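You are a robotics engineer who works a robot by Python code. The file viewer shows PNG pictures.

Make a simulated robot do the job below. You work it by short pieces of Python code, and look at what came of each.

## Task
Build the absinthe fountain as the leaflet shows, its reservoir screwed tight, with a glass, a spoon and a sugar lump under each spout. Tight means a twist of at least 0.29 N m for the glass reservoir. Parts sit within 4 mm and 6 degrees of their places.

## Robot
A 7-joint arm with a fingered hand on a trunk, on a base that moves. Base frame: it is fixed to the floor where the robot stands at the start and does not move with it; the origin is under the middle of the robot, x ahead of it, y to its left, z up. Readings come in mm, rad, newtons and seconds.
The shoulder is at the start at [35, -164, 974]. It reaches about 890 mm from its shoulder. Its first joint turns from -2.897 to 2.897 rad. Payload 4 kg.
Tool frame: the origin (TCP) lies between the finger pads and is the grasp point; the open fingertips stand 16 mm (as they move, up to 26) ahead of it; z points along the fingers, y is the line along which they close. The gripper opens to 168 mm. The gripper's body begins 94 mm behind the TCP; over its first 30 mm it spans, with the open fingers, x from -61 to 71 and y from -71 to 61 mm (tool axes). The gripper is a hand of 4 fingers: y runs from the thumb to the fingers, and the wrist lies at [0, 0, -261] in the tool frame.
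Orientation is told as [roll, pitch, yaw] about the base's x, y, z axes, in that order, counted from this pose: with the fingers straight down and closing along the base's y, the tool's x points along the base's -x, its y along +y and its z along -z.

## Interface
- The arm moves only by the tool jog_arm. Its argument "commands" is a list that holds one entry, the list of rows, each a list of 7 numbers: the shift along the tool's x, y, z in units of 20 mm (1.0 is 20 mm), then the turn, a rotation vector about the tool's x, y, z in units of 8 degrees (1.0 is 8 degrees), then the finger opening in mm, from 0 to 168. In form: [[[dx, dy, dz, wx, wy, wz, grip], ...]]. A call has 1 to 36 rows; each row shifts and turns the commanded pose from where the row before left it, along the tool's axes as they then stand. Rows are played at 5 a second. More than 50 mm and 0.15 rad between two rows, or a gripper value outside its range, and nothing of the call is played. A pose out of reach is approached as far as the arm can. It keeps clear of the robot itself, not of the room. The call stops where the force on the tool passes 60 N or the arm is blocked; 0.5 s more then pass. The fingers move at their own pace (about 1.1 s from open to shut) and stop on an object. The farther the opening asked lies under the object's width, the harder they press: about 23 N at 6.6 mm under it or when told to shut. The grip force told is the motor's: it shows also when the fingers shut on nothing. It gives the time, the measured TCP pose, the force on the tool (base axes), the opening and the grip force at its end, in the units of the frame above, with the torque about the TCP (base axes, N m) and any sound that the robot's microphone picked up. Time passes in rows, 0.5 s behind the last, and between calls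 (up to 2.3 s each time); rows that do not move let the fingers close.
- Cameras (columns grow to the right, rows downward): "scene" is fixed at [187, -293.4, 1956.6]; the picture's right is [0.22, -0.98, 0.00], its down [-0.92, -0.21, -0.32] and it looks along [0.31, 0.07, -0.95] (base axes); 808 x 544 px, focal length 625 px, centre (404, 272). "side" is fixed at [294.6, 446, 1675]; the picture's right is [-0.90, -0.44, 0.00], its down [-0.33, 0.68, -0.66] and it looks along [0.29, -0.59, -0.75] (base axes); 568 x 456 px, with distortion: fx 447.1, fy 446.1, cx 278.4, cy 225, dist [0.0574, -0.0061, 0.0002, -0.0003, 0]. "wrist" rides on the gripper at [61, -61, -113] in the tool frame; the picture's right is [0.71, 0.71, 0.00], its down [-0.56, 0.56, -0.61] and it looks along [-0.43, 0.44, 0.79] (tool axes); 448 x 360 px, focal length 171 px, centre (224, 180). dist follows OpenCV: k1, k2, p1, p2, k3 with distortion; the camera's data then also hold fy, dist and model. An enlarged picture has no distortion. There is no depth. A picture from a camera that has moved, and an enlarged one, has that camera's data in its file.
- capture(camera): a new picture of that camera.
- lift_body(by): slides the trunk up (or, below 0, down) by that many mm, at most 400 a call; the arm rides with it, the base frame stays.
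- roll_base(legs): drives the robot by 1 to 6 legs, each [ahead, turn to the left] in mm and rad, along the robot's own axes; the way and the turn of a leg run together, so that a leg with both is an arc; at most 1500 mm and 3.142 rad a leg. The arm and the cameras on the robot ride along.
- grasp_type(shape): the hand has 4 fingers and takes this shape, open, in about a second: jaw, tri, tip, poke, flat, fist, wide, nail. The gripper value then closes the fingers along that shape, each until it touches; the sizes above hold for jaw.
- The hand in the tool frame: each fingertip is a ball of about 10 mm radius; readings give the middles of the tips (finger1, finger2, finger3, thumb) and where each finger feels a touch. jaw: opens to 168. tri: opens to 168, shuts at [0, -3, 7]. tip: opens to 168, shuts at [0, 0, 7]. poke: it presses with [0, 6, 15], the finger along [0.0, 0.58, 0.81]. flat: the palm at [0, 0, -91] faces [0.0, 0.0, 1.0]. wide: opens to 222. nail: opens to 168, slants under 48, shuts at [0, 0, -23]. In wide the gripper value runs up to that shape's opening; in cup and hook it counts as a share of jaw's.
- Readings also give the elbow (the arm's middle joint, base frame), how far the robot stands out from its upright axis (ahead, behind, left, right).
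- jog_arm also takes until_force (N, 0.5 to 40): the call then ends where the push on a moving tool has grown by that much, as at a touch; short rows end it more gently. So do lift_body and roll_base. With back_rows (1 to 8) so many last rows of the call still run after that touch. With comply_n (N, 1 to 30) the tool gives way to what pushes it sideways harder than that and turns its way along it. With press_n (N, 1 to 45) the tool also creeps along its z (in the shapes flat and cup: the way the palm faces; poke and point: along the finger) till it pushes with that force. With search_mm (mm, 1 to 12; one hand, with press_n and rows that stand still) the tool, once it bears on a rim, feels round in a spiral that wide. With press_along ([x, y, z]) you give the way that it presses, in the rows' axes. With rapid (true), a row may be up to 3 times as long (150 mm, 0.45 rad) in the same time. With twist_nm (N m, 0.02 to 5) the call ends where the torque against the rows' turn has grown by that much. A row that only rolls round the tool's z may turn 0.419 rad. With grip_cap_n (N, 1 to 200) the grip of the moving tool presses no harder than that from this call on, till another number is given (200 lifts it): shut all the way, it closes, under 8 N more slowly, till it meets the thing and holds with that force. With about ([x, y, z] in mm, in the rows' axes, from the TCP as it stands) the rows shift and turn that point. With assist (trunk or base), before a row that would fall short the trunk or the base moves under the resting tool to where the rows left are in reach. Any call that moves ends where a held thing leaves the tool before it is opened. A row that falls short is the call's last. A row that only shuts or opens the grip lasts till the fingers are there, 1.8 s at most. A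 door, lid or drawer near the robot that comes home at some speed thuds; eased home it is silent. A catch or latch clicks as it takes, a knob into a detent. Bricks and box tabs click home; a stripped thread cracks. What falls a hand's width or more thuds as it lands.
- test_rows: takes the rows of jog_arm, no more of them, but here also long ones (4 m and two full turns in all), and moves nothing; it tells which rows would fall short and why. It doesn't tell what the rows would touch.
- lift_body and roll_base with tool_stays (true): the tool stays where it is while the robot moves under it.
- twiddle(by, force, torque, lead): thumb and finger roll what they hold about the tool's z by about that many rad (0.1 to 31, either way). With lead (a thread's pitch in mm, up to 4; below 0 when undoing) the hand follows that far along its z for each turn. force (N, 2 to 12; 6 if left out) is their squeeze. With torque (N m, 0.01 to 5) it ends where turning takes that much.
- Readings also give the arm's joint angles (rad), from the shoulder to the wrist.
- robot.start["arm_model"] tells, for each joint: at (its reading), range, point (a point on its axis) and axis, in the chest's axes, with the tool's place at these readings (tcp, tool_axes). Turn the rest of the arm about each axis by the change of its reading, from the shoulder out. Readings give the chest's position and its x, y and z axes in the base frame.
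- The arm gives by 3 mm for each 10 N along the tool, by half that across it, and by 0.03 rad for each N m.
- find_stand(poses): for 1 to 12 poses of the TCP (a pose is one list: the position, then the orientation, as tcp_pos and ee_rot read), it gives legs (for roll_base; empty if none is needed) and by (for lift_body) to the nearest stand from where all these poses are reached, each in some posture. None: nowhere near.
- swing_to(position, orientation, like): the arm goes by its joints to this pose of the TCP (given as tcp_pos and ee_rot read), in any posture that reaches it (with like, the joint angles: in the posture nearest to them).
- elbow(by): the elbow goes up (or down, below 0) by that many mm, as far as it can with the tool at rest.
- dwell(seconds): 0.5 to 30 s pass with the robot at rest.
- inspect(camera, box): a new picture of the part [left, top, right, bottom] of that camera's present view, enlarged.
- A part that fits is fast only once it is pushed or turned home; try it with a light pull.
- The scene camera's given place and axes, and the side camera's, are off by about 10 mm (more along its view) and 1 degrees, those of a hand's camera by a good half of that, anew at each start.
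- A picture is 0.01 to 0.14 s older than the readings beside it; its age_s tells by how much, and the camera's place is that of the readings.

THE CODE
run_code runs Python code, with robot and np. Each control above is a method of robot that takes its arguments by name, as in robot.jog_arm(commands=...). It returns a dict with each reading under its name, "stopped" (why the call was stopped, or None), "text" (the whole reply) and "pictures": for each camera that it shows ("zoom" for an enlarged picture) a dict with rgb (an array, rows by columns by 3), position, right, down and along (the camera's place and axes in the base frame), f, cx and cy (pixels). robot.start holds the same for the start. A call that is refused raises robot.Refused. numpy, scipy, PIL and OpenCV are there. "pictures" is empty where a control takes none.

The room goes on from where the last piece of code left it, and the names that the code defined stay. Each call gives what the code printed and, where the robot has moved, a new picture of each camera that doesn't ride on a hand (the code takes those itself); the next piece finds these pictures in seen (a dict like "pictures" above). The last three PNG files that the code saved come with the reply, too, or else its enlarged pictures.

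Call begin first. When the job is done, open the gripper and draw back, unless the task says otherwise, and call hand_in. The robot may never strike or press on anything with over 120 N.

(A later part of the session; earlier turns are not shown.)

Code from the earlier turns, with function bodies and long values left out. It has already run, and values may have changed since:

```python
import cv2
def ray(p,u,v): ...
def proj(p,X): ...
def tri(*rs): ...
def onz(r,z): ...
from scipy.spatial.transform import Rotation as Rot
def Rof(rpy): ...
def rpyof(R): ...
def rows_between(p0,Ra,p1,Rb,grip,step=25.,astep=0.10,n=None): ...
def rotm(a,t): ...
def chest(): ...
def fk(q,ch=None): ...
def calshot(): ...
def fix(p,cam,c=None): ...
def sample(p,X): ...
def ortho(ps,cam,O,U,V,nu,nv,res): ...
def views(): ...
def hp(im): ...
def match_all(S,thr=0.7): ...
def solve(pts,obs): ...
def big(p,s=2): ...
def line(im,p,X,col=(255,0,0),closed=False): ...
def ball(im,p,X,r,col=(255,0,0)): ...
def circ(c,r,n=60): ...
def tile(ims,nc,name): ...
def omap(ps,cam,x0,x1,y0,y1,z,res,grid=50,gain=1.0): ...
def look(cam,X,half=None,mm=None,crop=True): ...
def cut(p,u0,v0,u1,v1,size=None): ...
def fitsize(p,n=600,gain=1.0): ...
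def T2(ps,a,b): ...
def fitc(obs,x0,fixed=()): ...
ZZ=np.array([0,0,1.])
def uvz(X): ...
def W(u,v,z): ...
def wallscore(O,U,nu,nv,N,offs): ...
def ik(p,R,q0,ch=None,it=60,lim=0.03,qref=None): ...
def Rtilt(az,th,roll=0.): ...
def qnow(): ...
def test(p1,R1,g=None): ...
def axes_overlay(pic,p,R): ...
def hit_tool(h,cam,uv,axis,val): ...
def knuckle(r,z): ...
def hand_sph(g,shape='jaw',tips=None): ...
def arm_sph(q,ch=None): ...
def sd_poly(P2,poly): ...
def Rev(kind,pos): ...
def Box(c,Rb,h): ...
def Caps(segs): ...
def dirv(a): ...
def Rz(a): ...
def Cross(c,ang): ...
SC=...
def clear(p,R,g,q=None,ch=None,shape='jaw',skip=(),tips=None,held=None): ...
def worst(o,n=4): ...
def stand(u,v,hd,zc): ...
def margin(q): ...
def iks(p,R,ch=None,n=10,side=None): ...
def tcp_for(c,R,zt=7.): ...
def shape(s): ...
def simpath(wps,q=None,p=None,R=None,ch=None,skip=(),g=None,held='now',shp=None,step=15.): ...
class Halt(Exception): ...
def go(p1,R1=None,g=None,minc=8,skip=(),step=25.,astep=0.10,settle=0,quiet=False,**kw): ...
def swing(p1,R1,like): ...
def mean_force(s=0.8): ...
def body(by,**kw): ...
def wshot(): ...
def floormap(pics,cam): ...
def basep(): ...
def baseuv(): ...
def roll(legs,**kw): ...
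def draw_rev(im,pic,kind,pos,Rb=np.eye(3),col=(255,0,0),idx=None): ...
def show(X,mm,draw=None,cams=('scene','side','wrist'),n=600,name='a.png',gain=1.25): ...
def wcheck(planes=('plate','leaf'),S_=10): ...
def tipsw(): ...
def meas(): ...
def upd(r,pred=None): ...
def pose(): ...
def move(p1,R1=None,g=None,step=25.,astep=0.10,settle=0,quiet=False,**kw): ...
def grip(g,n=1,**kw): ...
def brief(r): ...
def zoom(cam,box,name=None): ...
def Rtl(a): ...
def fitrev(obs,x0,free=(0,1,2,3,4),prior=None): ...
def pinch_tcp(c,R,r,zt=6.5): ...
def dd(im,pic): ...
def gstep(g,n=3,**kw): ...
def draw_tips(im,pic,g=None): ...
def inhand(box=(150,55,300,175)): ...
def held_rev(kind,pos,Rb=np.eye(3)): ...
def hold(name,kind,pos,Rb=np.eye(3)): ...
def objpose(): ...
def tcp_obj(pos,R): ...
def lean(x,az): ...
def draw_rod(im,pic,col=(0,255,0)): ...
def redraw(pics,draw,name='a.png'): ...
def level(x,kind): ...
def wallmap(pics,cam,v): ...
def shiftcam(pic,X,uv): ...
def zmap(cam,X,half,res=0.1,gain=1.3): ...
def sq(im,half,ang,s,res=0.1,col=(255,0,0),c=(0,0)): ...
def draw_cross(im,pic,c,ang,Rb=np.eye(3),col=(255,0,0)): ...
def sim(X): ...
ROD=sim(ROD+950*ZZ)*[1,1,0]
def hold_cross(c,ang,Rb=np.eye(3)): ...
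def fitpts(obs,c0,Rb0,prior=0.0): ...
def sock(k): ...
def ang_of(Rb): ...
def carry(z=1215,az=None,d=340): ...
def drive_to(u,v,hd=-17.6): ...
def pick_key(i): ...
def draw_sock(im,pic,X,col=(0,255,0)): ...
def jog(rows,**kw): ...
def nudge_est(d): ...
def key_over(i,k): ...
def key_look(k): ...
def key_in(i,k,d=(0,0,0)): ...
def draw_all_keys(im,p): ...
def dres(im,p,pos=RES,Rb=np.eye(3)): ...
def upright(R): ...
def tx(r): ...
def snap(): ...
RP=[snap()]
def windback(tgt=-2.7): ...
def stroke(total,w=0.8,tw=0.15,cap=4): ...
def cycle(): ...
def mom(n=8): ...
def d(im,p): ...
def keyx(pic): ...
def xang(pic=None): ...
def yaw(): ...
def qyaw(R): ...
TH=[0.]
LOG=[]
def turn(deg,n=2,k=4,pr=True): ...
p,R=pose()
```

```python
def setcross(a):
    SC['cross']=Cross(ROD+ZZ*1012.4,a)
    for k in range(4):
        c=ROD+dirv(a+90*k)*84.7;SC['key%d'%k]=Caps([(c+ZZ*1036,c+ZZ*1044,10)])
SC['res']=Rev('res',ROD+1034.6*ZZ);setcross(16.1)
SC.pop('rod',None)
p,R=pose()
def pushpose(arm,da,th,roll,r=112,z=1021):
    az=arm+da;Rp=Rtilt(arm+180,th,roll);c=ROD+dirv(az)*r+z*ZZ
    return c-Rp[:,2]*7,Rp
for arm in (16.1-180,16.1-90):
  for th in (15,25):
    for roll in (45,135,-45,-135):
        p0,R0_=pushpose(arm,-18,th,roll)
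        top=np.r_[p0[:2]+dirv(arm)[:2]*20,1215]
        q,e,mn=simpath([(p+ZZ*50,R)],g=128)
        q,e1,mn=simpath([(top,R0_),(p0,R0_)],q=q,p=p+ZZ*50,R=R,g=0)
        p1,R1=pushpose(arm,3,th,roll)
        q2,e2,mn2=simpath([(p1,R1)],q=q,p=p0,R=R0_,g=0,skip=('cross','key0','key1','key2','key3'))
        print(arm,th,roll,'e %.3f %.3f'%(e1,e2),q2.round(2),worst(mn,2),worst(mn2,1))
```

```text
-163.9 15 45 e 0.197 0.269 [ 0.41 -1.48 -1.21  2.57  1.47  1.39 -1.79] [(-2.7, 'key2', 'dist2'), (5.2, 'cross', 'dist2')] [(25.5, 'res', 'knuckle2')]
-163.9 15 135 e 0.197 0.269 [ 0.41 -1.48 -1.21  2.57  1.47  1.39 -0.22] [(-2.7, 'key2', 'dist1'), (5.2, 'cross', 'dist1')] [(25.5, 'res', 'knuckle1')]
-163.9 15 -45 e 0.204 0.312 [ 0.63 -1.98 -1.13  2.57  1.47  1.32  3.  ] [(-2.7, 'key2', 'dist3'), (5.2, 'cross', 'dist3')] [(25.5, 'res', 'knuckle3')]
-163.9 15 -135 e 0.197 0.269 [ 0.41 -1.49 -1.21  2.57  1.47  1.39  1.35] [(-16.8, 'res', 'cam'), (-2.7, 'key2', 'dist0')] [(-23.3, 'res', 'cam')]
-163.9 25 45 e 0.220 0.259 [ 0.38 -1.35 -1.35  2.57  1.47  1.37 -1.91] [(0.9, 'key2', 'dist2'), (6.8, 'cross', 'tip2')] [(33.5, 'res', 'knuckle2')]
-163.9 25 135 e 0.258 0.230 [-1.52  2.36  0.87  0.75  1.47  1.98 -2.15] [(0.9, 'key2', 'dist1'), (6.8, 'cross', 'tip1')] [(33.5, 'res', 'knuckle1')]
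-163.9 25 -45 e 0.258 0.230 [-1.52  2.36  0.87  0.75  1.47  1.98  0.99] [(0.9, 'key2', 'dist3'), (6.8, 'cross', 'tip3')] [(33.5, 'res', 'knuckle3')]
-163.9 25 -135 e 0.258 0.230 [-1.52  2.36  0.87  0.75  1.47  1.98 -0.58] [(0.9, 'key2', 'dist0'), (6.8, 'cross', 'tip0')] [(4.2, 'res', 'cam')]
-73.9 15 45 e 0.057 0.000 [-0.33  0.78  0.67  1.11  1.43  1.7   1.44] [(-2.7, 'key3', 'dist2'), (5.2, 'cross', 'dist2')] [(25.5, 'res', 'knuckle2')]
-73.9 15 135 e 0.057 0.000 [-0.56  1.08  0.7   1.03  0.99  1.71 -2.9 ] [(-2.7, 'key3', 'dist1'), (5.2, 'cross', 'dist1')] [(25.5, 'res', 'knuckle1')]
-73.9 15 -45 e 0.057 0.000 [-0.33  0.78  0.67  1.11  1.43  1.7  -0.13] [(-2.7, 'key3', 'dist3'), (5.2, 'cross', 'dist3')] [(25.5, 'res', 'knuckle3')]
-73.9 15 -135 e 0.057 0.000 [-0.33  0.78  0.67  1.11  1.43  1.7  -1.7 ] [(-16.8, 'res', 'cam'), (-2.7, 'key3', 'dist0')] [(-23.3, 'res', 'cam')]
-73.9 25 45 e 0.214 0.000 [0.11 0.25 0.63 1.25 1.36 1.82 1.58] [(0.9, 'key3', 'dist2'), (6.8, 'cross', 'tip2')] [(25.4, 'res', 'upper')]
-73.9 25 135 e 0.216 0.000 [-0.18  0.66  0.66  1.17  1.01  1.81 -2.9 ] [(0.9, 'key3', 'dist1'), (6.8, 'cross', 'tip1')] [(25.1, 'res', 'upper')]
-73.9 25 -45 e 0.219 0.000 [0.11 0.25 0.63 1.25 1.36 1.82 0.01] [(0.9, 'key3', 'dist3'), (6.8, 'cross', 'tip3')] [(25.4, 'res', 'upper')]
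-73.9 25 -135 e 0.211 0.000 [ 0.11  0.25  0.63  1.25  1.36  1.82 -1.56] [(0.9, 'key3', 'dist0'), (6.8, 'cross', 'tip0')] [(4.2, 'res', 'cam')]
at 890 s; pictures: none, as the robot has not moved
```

```python
def pp(arm,roll,rh=133,z=1019,th=0,da=0):
    Rp=Rtilt(arm+180+da,th,roll);c=ROD+dirv(arm+da)*rh+z*ZZ
    return c-Rp[:,2]*7,Rp
G=50
for arm in (16.1-180,16.1-90,16.1,106.1):
    for roll in (45,135,-45):
        p0,R0_=pp(arm,roll)
        top=np.r_[p0[:2],1215]
        q,e,mn=simpath([(p+ZZ*50,R)],g=128)
        q,e1,mn=simpath([(top,R0_),(p0,R0_)],q=q,p=p+ZZ*50,R=R,g=G)
        p1,R1=pp(arm,roll,da=20)
        q2,e2,mn2=simpath([(p1,R1)],q=q,p=p0,R=R0_,g=G,skip=('cross','key0','key1','key2','key3'))
        print(arm,roll,'e %.3f %.3f'%(e1,e2),q2.round(2),worst(mn,3),worst(mn2,1))
```

```text
-163.9 45 e 0.001 0.001 [ 0.36  0.18 -0.5   2.43 -0.    1.2  -2.27] [(9.4, 'cross', 'tip1'), (12.7, 'key2', 'tip1'), (13.4, 'res', 'tip1')] [(28.4, 'res', 'palm')]
-163.9 135 e 0.000 0.001 [ 0.07  0.7  -0.41  2.37 -0.    1.18 -0.92] [(9.4, 'cross', 'tip0'), (12.7, 'key2', 'tip0'), (13.5, 'res', 'tip0')] [(28.4, 'res', 'palm')]
-163.9 -45 e 0.001 0.001 [-0.41  1.34 -0.14  2.14 -0.    1.14  2.05] [(9.4, 'cross', 'tip2'), (12.7, 'key2', 'tip2'), (13.4, 'res', 'tip3')] [(28.4, 'res', 'palm')]
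-73.9 45 e 0.001 0.001 [-0.58  1.11  0.41  1.45 -0.    1.28  2.45] [(9.4, 'cross', 'tip1'), (12.7, 'key3', 'tip1'), (13.5, 'res', 'tip2')] [(28.4, 'res', 'palm')]
-73.9 135 e 0.001 0.001 [ 0.09  0.23  0.15  1.81 -0.    1.18 -2.05] [(9.4, 'cross', 'tip0'), (12.7, 'key3', 'tip0'), (13.4, 'res', 'tip0')] [(28.4, 'res', 'palm')]
-73.9 -45 e 0.000 0.001 [-0.41  0.91  0.31  1.59 -0.    1.24  0.91] [(9.4, 'cross', 'tip2'), (12.7, 'key3', 'tip2'), (13.6, 'res', 'tip3')] [(28.4, 'res', 'palm')]
16.1 45 e 0.000 0.001 [-0.76  0.91  0.16  1.8  -0.    1.18  1.26] [(9.4, 'cross', 'tip1'), (12.7, 'key0', 'tip1'), (13.6, 'res', 'tip2')] [(28.4, 'res', 'palm')]
16.1 135 e 0.036 0.001 [-1.68  1.89  0.79  0.83 -0.01  1.52  2.78] [(9.4, 'cross', 'tip0'), (12.7, 'key0', 'tip0'), (13.5, 'res', 'tip1')] [(28.4, 'res', 'palm')]
16.1 -45 e 0.000 0.001 [-0.51  0.57  0.05  1.93  0.    1.16 -0.22] [(9.4, 'cross', 'tip2'), (12.7, 'key0', 'tip2'), (13.6, 'res', 'tip2')] [(28.4, 'res', 'palm')]
106.1 45 e 0.001 0.000 [-0.41  0.66 -0.73  2.57  0.    1.3  -0.41] [(9.4, 'cross', 'tip2'), (12.7, 'key1', 'tip2'), (13.5, 'res', 'tip1')] [(28.4, 'res', 'palm')]
106.1 135 e 0.000 0.000 [-0.66  1.09 -0.57  2.48  0.    1.23  0.98] [(9.4, 'cross', 'tip1'), (12.7, 'key1', 'tip1'), (13.6, 'res', 'tip1')] [(28.4, 'res', 'palm')]
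106.1 -45 e 0.001 0.001 [-0.4   0.65 -0.73  2.57  0.    1.31 -1.98] [(9.4, 'cross', 'tip3'), (12.7, 'key1', 'tip3'), (13.5, 'res', 'tip2')] [(28.4, 'res', 'palm')]
at 890 s; pictures: none, as the robot has not moved
```

```python
r=grip(130,2);r=grip(130,2)
p,R=pose()
go(p+ZZ*52,R,130,minc=3)
arm=16.1-90
p0,R0_=pp(arm,-45,rh=132)
go(np.r_[p0[:2],p[2]+52],R0_,130,minc=8)
grip(50,2)
go(p0+ZZ*45,R0_,50,minc=8)
def d(im,p):
    draw_cross(im,p,ROD+ZZ*1012.6,16.1);draw_tips(im,p)
pics=show(ROD+dirv(arm)*115+ZZ*1035,70,d,cams=('scene','side','wrist'),n=600)
```

```text
t 893.1 pos [ 507.75 -250.72 1218.85] rot [0.003, -0.001, -3.059] F [0.5 0.5 0.1] M [0.01, 0.02, 0.0] w 131.5 gf 0.0 stop 
    q [-0.39, 0.82, -0.15, 1.47, -0.0, 1.82, 0.75] clear [(6.7, 'res', 'tip2'), (105.0, 'cross', 'link1'), (109.7, 'key0', 'tip0')]
t 894.8 pos [ 543.23 -377.69 1219.03] rot [0.0, 0.004, 2.633] F [ 0.6 -0.5 -0.5] M [0.0, 0.02, 0.0] w 131.5 gf 0.0 stop 
    q [-0.18, 0.73, 0.24, 1.01, -0.0, 1.89, 1.22] clear [(16.7, 'res', 'tip3'), (95.5, 'cross', 'link1'), (107.8, 'key1', 'j2')]
t 898.7 pos [ 543.14 -377.91 1070.94] rot [-0.002, -0.001, 2.639] F [ 0.2 -0.2  0. ] M [-0.02, -0.02, -0.01] w 49.9 gf 0.0 stop 
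    q [-0.4, 1.01, 0.24, 1.54, -0.0, 1.37, 1.15] clear [(18.5, 'key3', 'tip3'), (27.9, 'res', 'knuckle3'), (29.0, 'cross', 'tip3')]
at 899 s; pictures: scene, side, a.png
```

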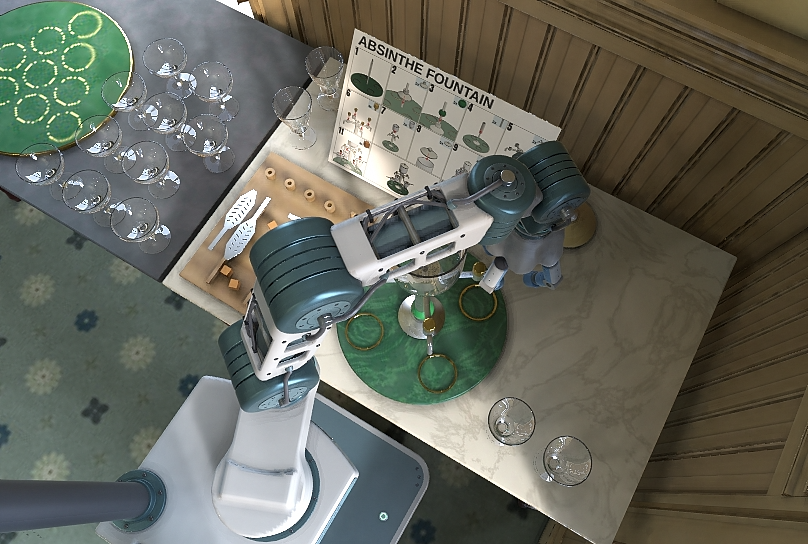

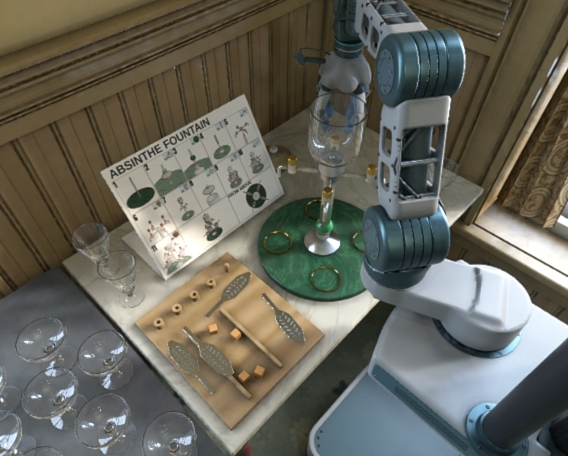

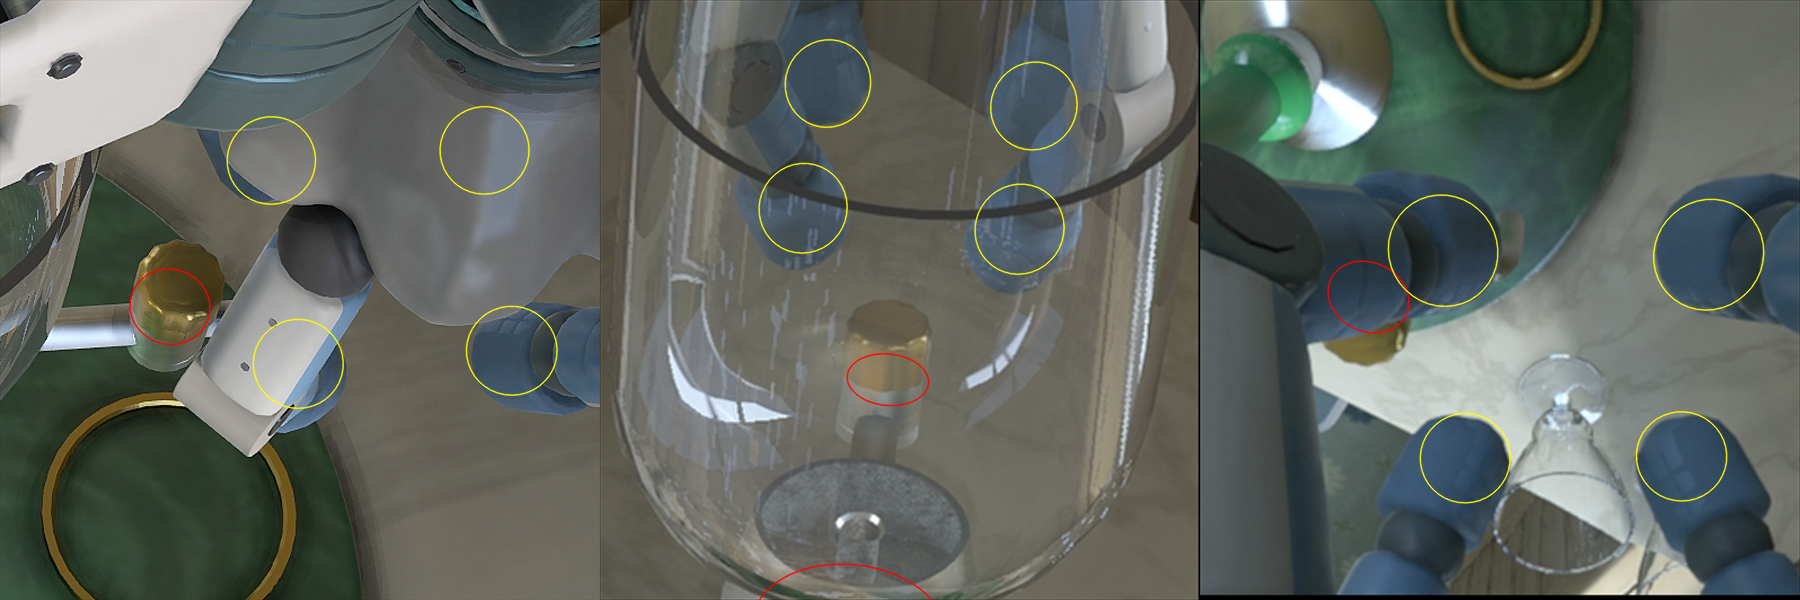

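```python
go(p0,R0_,50,minc=5,step=8,until_force=4)
print(xang())
DA=0
for da in (4,6,8,10,12):
    p1,R1=pp(arm,-45,rh=132,da=da)
    r=move(p1,R1,50,step=1.5,quiet=True,until_force=8)
    F,M=mean_force(0.6);DA=da
    print(da,'F',F,'ang %.2f'%xang(),r['stopped'],r.get('touch'))
    if r['stopped']: break
pics=show(ROD+dirv(arm+8)*100+ZZ*1025,70,None,cams=('scene','side','wrist'),n=600)
```

```text
t 901.1 pos [ 543.51 -377.73 1026.26] rot [0.0, -0.001, 2.639] F [0.1 0.6 0.1] M [-0.01, -0.01, 0.02] w 49.9 gf 0.1 stop 
    q [-0.42, 1.04, 0.28, 1.64, -0.0, 1.22, 1.14] clear [(9.3, 'cross', 'tip3'), (11.9, 'key3', 'tip3'), (27.9, 'res', 'knuckle3')]
15.835885225389884
4 F [ 0.3  0.3 -0.1] ang 15.96 None None
6 F [-0.6 -0.5  0.1] ang 16.03 None None
8 F [-1.8 -2.1 -0.6] ang 16.74 None [None, None, [-29.1, -4.4, 7.6], None]
10 F [-3.2  0.6  0.8] ang 18.79 None [None, None, [-29.5, -4.8, 6.7], None]
12 F [-3.  -1.   0.3] ang 21.41 None [None, None, [-28.3, -4.9, 7.3], None]
at 910 s; pictures: scene, side, a.png
```

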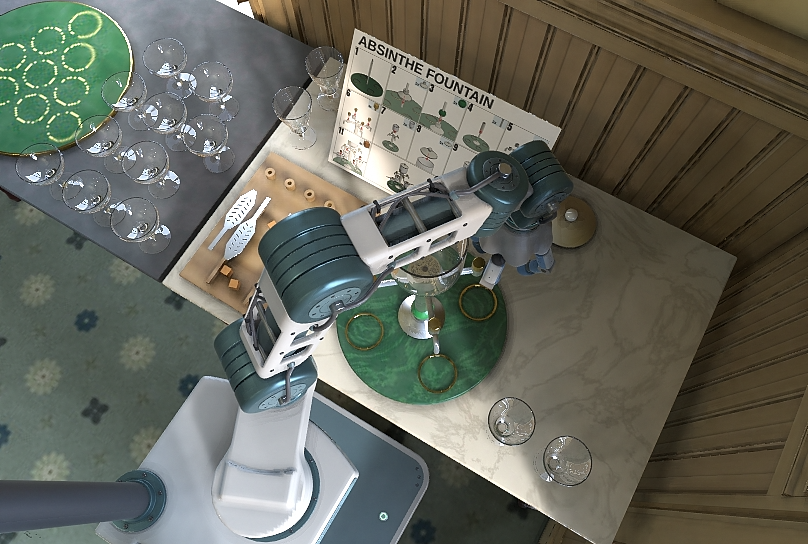

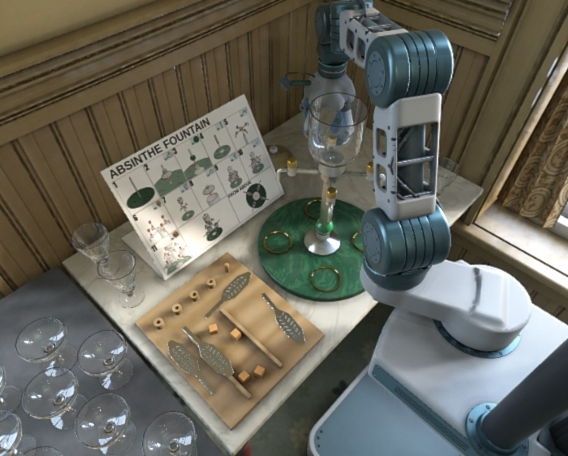

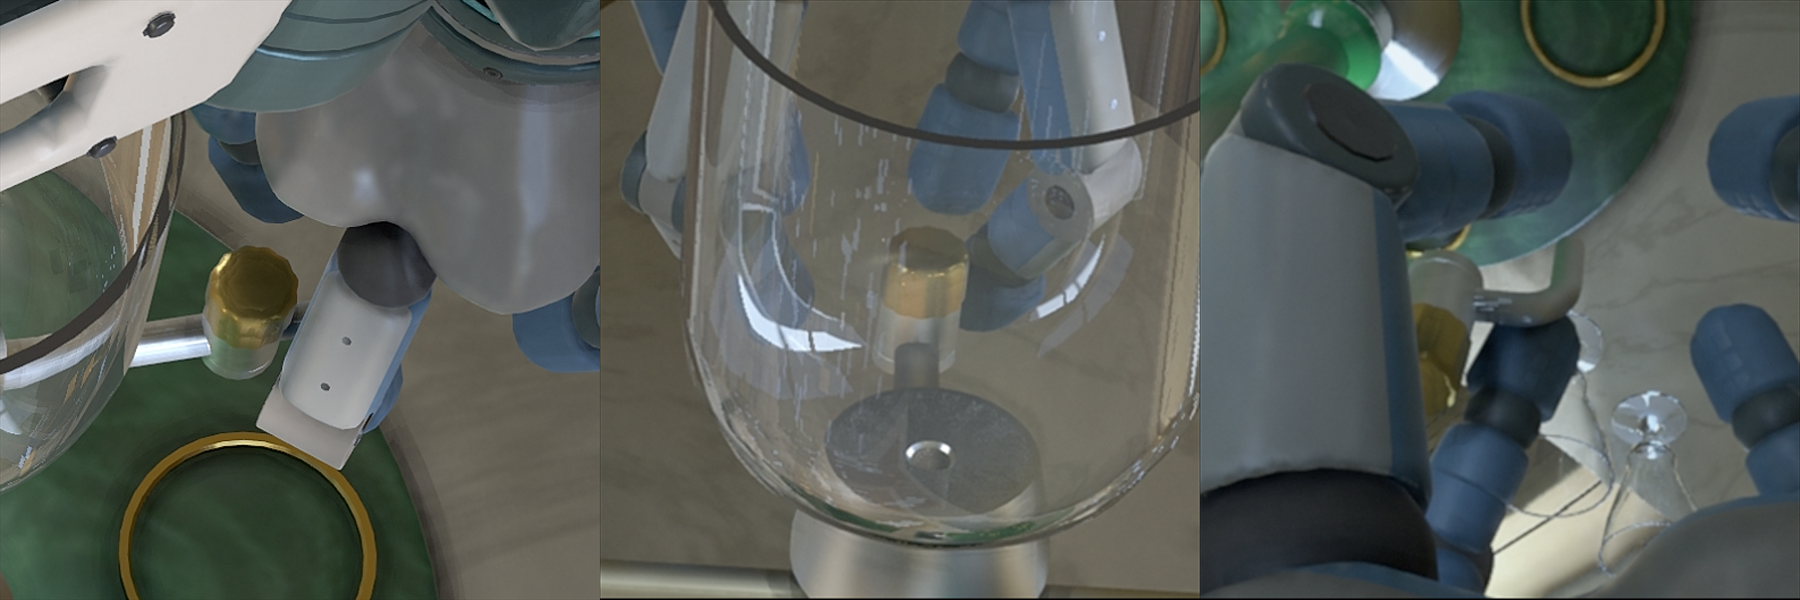

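```python
a=xang()
for i in range(8):
    da=DA+min(2,max(0.6,29.3-a))
    p1,R1=pp(arm,-45,rh=132,da=da)
    r=move(p1,R1,50,step=1.5,quiet=True,until_force=8)
    F,M=mean_force(0.6);DA=da;a=xang()
    print(round(da,1),'F',F,'ang %.2f'%a,r['stopped'])
    if r['stopped'] or a>28.9: break
p1,R1=pp(arm,-45,rh=132,da=DA-7)
move(p1,R1,50,step=4)
a=xang();print(a);setcross(a+0.4)
go(np.r_[p1[:2],1219],R1,50,minc=5)
def d(im,p):
    draw_cross(im,p,ROD+ZZ*1012.6,a+0.4)
pics=show(ROD+ZZ*1030,125,d,cams=('scene','side','wrist'),n=660)
```

```text
14 F [-2.3 -0.9 -0.8] ang 23.65 None
16 F [-2.  -0.3  0. ] ang 25.18 None
18 F [-0.7 -1.2 -0.8] ang 28.00 None
19.3 F [-0.4 -0.5 -0.2] ang 28.07 None
20.5 F [-0.9 -0.6  0.5] ang 30.07 None
t 919.6 pos [ 572.13 -366.16 1025.43] rot [-0.001, 0.005, 2.871] F [0.  0.7 1. ] M [0.0, -0.02, 0.01] w 50.0 gf 0.1 stop 
30.1301916037419
t 921.5 pos [ 572.18 -365.87 1218.95] rot [0.001, 0.005, 2.871] F [ 0.3 -0.2 -0.5] M [0.01, -0.02, 0.02] w 50.0 gf 0.0 stop 
    q [-0.03, 0.44, 0.22, 1.03, 0.01, 1.88, 1.11] clear [(9.0, 'cross', 'tip3'), (10.9, 'key3', 'tip3'), (28.1, 'res', 'knuckle3')]
at 922 s; pictures: scene, side, a.png
```

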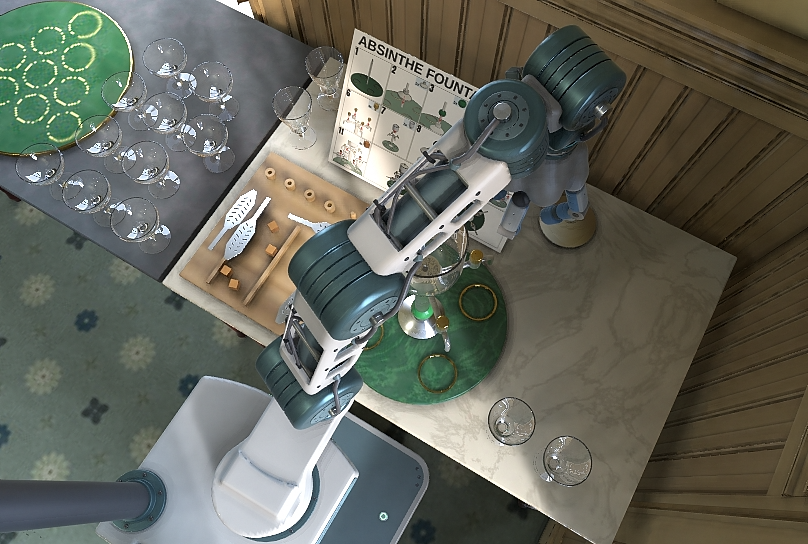

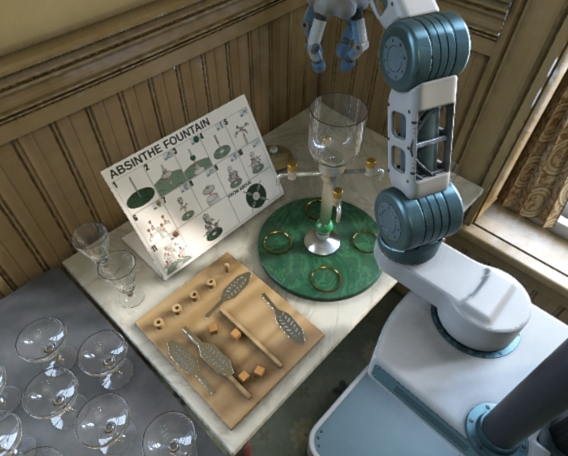

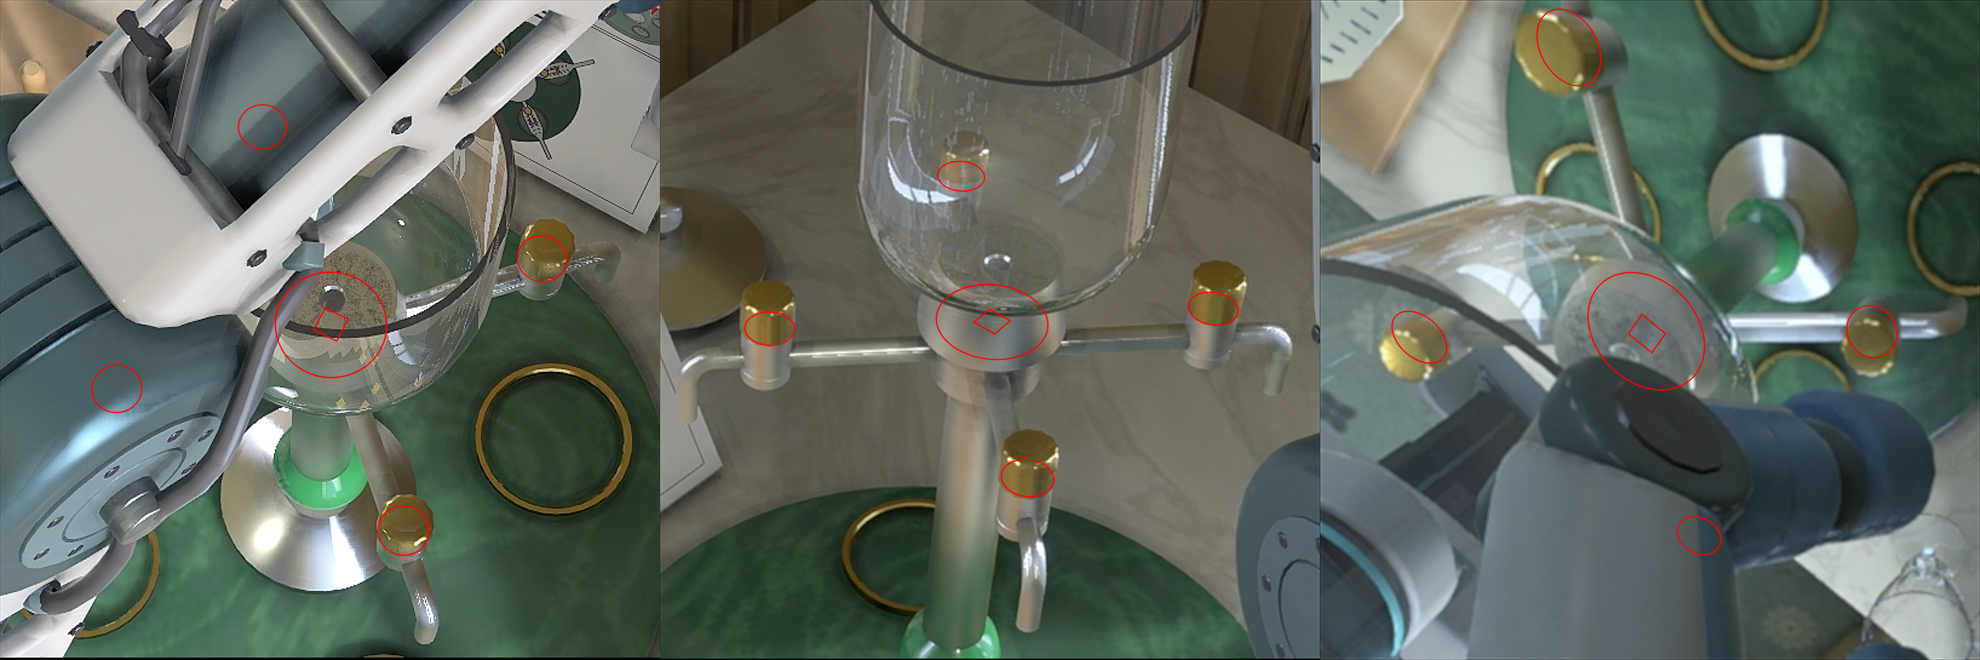

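```python
def togrip(Rg=None):
    p,R=pose()
    grip(132,2)
    if Rg is None: Rg=upright(R)
    go([ROD[0]-0.1,ROD[1]-0.1,1219],Rg,132,minc=8,quiet=True)
    go([ROD[0]-0.1,ROD[1]-0.1,1166.5],Rg,132,minc=3,step=12,quiet=True)
    print('free',mom(5)[0],qnow().round(2))
    r=grip(0,4,grip_cap_n=9);r=grip(0,3)
p,R=pose()
togrip(upright(R)@Rot.from_euler('z',-90,degrees=True).as_matrix())
TH[0]=0
turn(0)
for i in range(12):
    m,a=turn(4,n=2,k=4)
    if m>0.3 or a<24: break
RP.append(snap());tile([RP[-2]['rgb'],RP[-1]['rgb']],2,'a.png')
```

```text
free [-0.    0.01 -0.01] [ 0.01  0.18 -0.32  1.82 -0.01  1.66 -0.23]
th 0.0 yaw 74.7 Mz 0.038 cross 30.00 F [-1.35 -0.82  0.28] None []
th 4.0 yaw 70.6 Mz 0.117 cross 29.29 F [-0.35  0.28  0.08] None []
th 8.0 yaw 66.6 Mz 0.125 cross 29.10 F [-1.05  0.1  -2.88] None []
th 12.0 yaw 62.4 Mz 0.143 cross 28.71 F [-1.62  0.17 -3.22] None []
th 16.0 yaw 58.7 Mz 0.168 cross 28.45 F [-0.75 -2.08 -2.88] None []
th 20.0 yaw 54.8 Mz 0.182 cross 28.20 F [-1.27  0.12 -3.35] None []
th 24.0 yaw 51.0 Mz 0.193 cross 27.88 F [-2.05  0.23 -3.12] None []
th 28.0 yaw 46.8 Mz 0.185 cross 27.68 F [-1.15  0.35 -3.47] None []
th 32.0 yaw 43.0 Mz 0.210 cross 27.23 F [-1.67  0.23  0.25] None []
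th 36.0 yaw 38.9 Mz 0.258 cross 26.91 F [-1.48 -0.3   0.47] None []
th 40.0 yaw 34.7 Mz 0.285 cross 26.53 F [-0.62  0.25 -2.75] None []
th 44.0 yaw 31.1 Mz 0.277 cross 26.14 F [-1.7   0.38 -2.52] None []
th 48.0 yaw 27.2 Mz 0.305 cross 25.63 F [-1.32  0.78 -3.4 ] None []
at 972 s; pictures: scene, side, a.png
```

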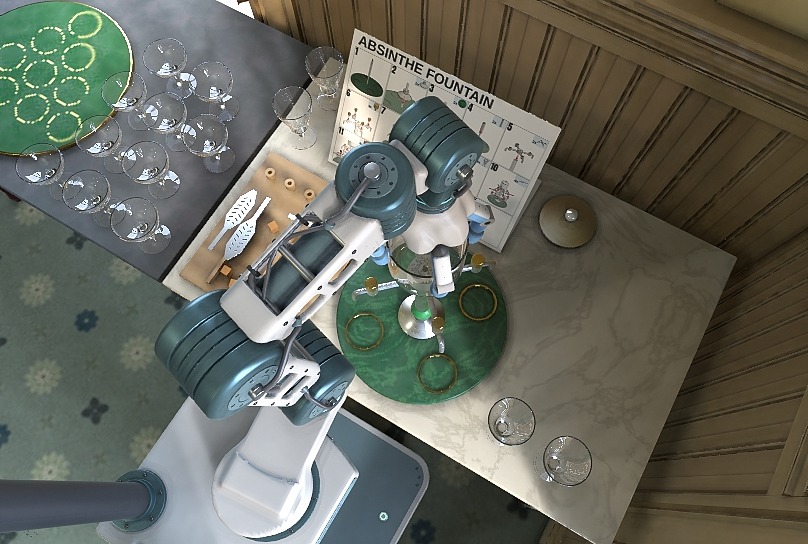

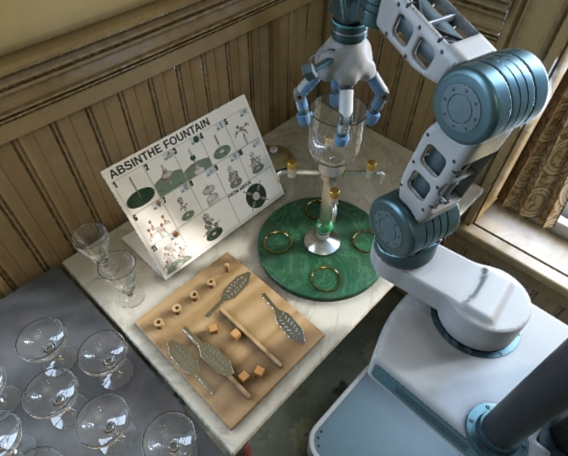

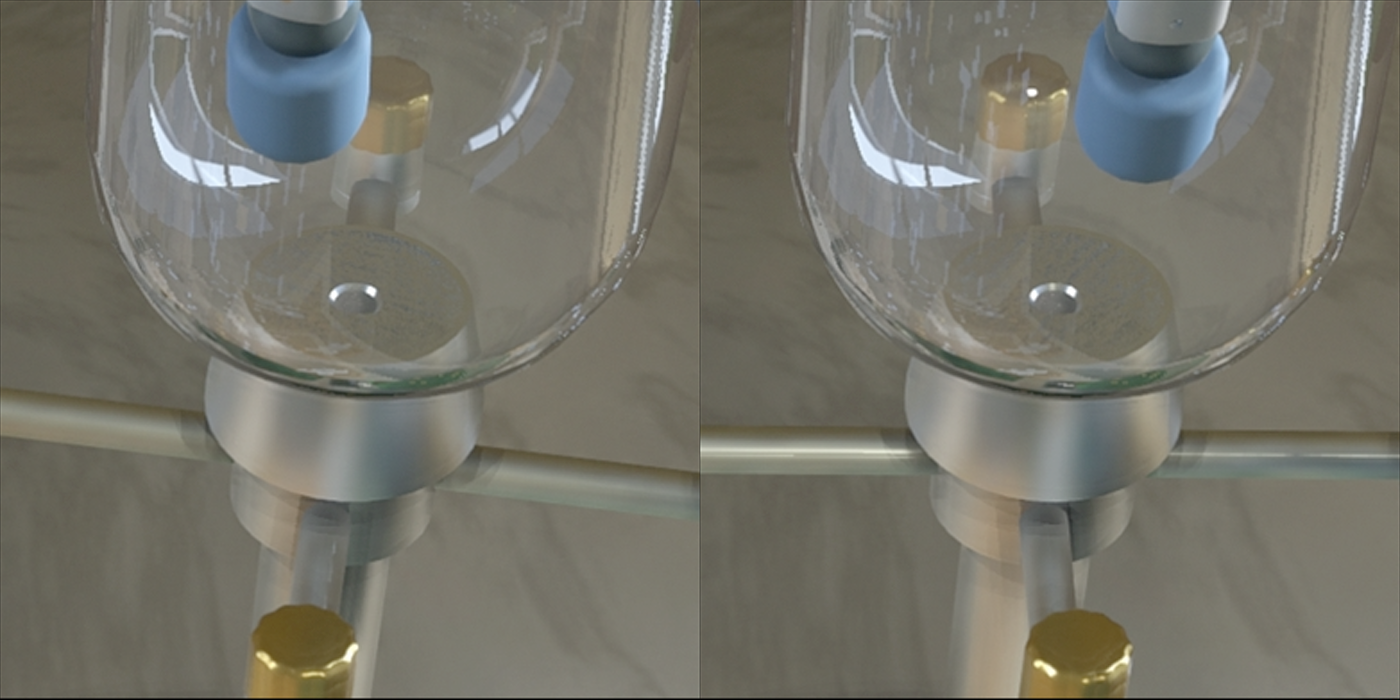

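```python
for i in range(10):
    m,a=turn(4,n=2,k=4)
    if m>0.47: break
RP.append(snap());tile([RP[-2]['rgb'],RP[-1]['rgb']],2,'a.png')
```

```text
th 52.0 yaw 22.8 Mz 0.345 cross 25.12 F [-0.75  0.12 -0.62] None []
th 56.0 yaw 19.1 Mz 0.360 cross 24.48 F [-1.52  0.02  0.02] None []
th 60.0 yaw 15.2 Mz 0.415 cross 23.65 F [-1.4   2.05 -0.13] None []
th 64.0 yaw 11.3 Mz 0.390 cross 23.01 F [-0.98 -0.03 -0.02] None []
th 68.0 yaw 7.2 Mz 0.445 cross 22.18 F [-1.32 -0.1  -0.35] None []
th 72.0 yaw 3.2 Mz 0.475 cross 21.28 F [-1.32 -0.23 -0.43] None []
at 990 s; pictures: scene, side, a.png
```

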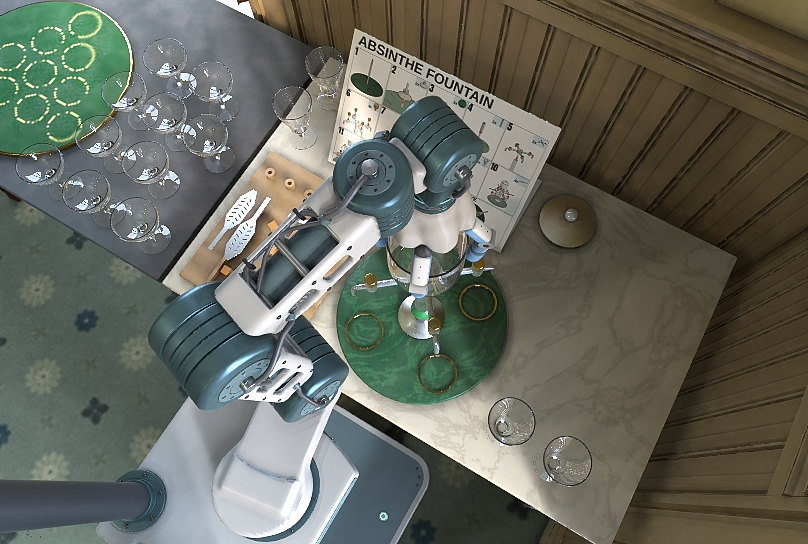

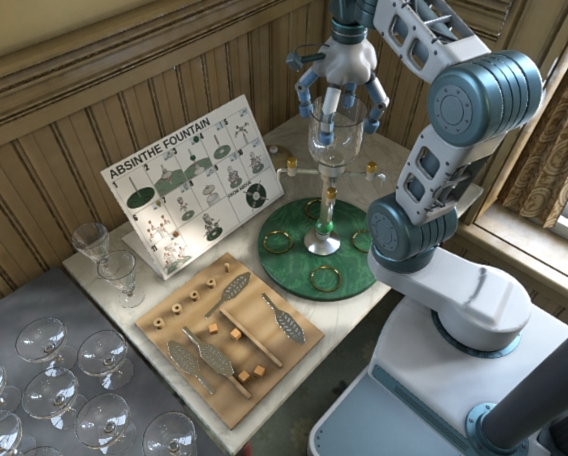

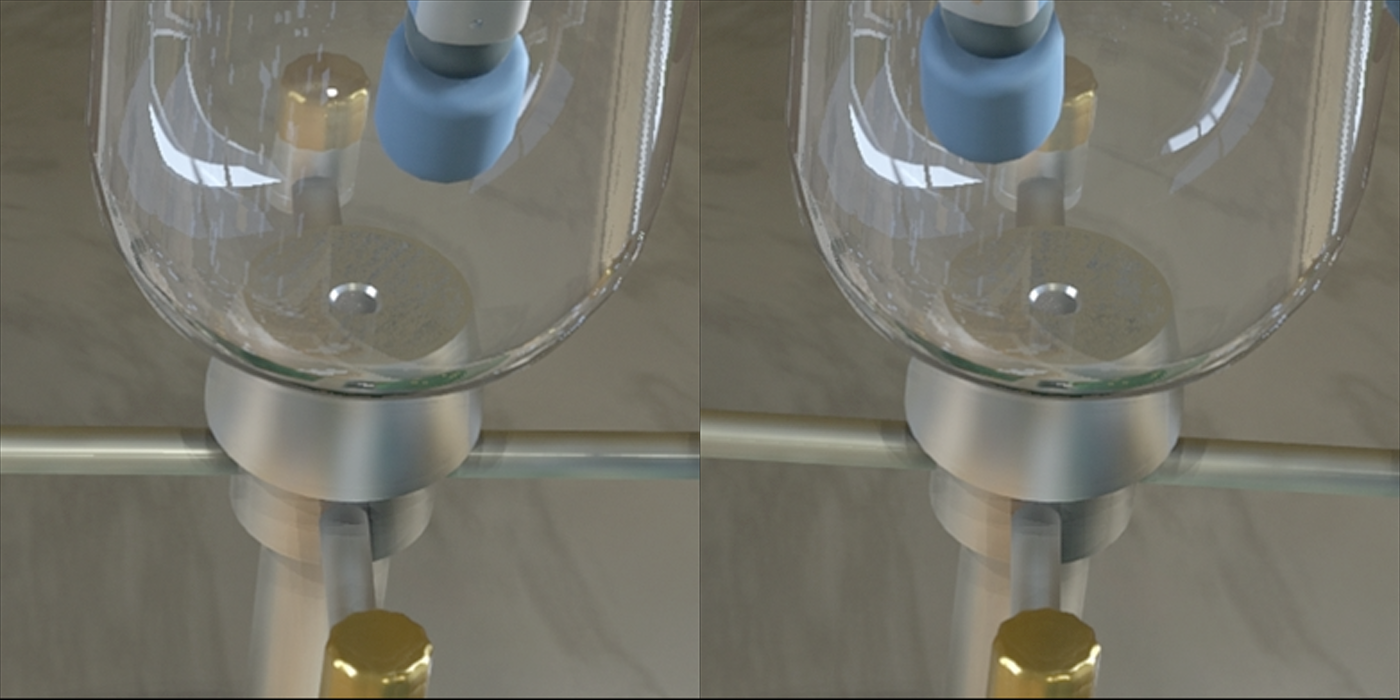

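```python
for i in range(3):
    Ms=[robot.dwell(seconds=0.5)['moment'][2] for i in range(6)]
    print(Ms,round(xang(),2))
r=jog([[0,0,0,0,0,0.5,0]]);TH[0]+=4;print('step',r['moment'],r['time_s'])
for i in range(2):
    Ms=[robot.dwell(seconds=0.5)['moment'][2] for i in range(6)]
    print(Ms,round(xang(),2))
```

```text
[0.46, 0.37, 0.41, 0.38, 0.38, 0.33] 20.96
[0.32, 0.35, 0.35, 0.32, 0.31, 0.31] 20.71
[0.27, 0.25, 0.22, 0.25, 0.24, 0.21] 20.52
step [0.02, 0.0, 0.54] 999.9
[0.54, 0.49, 0.46, 0.45, 0.44, 0.44] 19.3
[0.41, 0.38, 0.4, 0.36, 0.36, 0.35] 19.05
at 1006 s; pictures: scene, side, 1372_zoom.png, 1380_zoom.png, 1387_zoom.png
```

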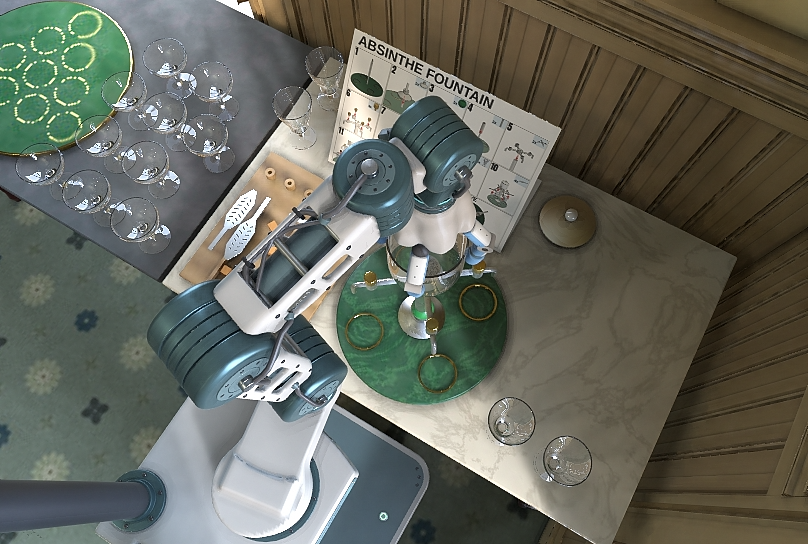

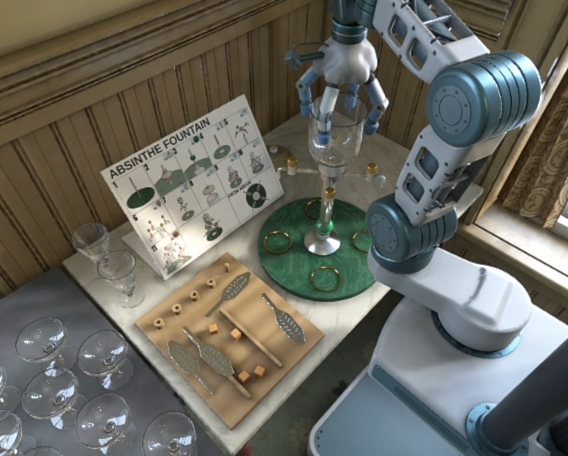

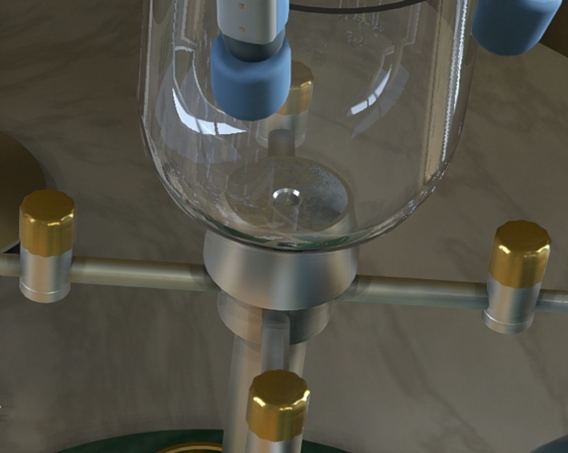

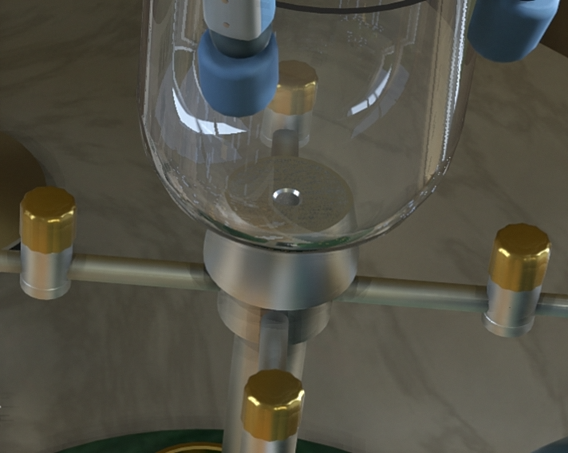

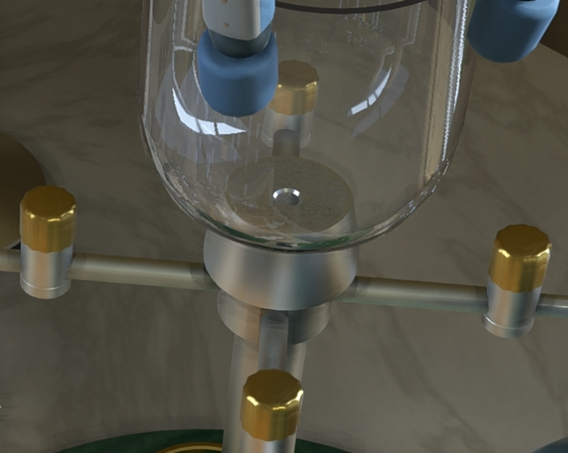

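```python
def platepic(): return fitsize(look('side',ROD+dirv(117.4)*115+ZZ*778,mm=60),500,1.3)
def shift(a,b):
    g=lambda p: cv2.cvtColor(p['rgb'],cv2.COLOR_RGB2GRAY).astype(np.float32)
    w=cv2.createHanningWindow(g(a).shape[::-1],cv2.CV_32F)
    return np.round(cv2.phaseCorrelate(g(a),g(b),w)[0],2)
PL0=platepic()
def nudge(target,maxf=13):
    global arm,DA
    grip(130,2);grip(130,2)
    a=xang();setcross(a+0.4);arm=a+0.4-90
    p,R=pose()
    if p[2]<1210: go(np.r_[p[:2],1219],R,130,minc=3,quiet=True)
    p0,R0_=pp(arm,-45,rh=132)
    go(np.r_[p0[:2],1219],R0_,130,minc=8,quiet=True)
    grip(50,2)
    go(p0+ZZ*45,R0_,50,minc=8,quiet=True)
    r=go(p0,R0_,50,minc=5,step=8,until_force=4,quiet=True)
    if r['stopped']: return
    DA=4
    for i in range(14):
        da=DA+min(2,max(0.6,target-a))
        p1,R1=pp(arm,-45,rh=132,da=da)
        r=move(p1,R1,50,step=1.5,quiet=True,until_force=maxf)
        F=np.array(r['force']);DA=da;a=xang()
        print(round(da,1),'F',F,'ang %.2f'%a,r['stopped'],'plate px',shift(PL0,platepic()))
        if r['stopped'] or a>target-0.4 or np.linalg.norm(F)>maxf: break
    p1,R1=pp(arm,-45,rh=132,da=a+0.4-90-arm)
    move(p1,R1,50,step=4,quiet=True)
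    a=xang();print(a,'plate px',shift(PL0,platepic()));setcross(a+0.4)
    go(np.r_[p1[:2],1219],R1,50,minc=5,quiet=True)
nudge(29.6)
RP.append(snap());tile([RP[-2]['rgb'],RP[-1]['rgb']],2,'a.png')
```

```text
6 F [ 0.4 -1.   0.7] ang 19.37 None plate px [ 0.01 -0.01]
8 F [-1.3 -1.3  0.7] ang 19.75 None plate px [-0.   -0.02]
10 F [-4.4 -1.5 -0.2] ang 20.77 None plate px [ 0.   -0.01]
12 F [-4.  -0.7 -0.9] ang 23.20 None plate px [-0.01 -0.02]
14 F [-3.4 -1.3 -0.3] ang 25.38 None plate px [ 0.01 -0.  ]
16 F [-3.5 -3.5  0.3] ang 26.02 None plate px [ 0.01 -0.01]
18 F [-4.6 -3.4  0. ] ang 28.07 None plate px [ 0.   -0.02]
19.5 F [ 0.1  0.2 -1.2] ang 33.77 None plate px [ 0.   -0.01]
33.834067689643 plate px [ 0.02 -0.  ]
at 1034 s; pictures: scene, side, a.png
```

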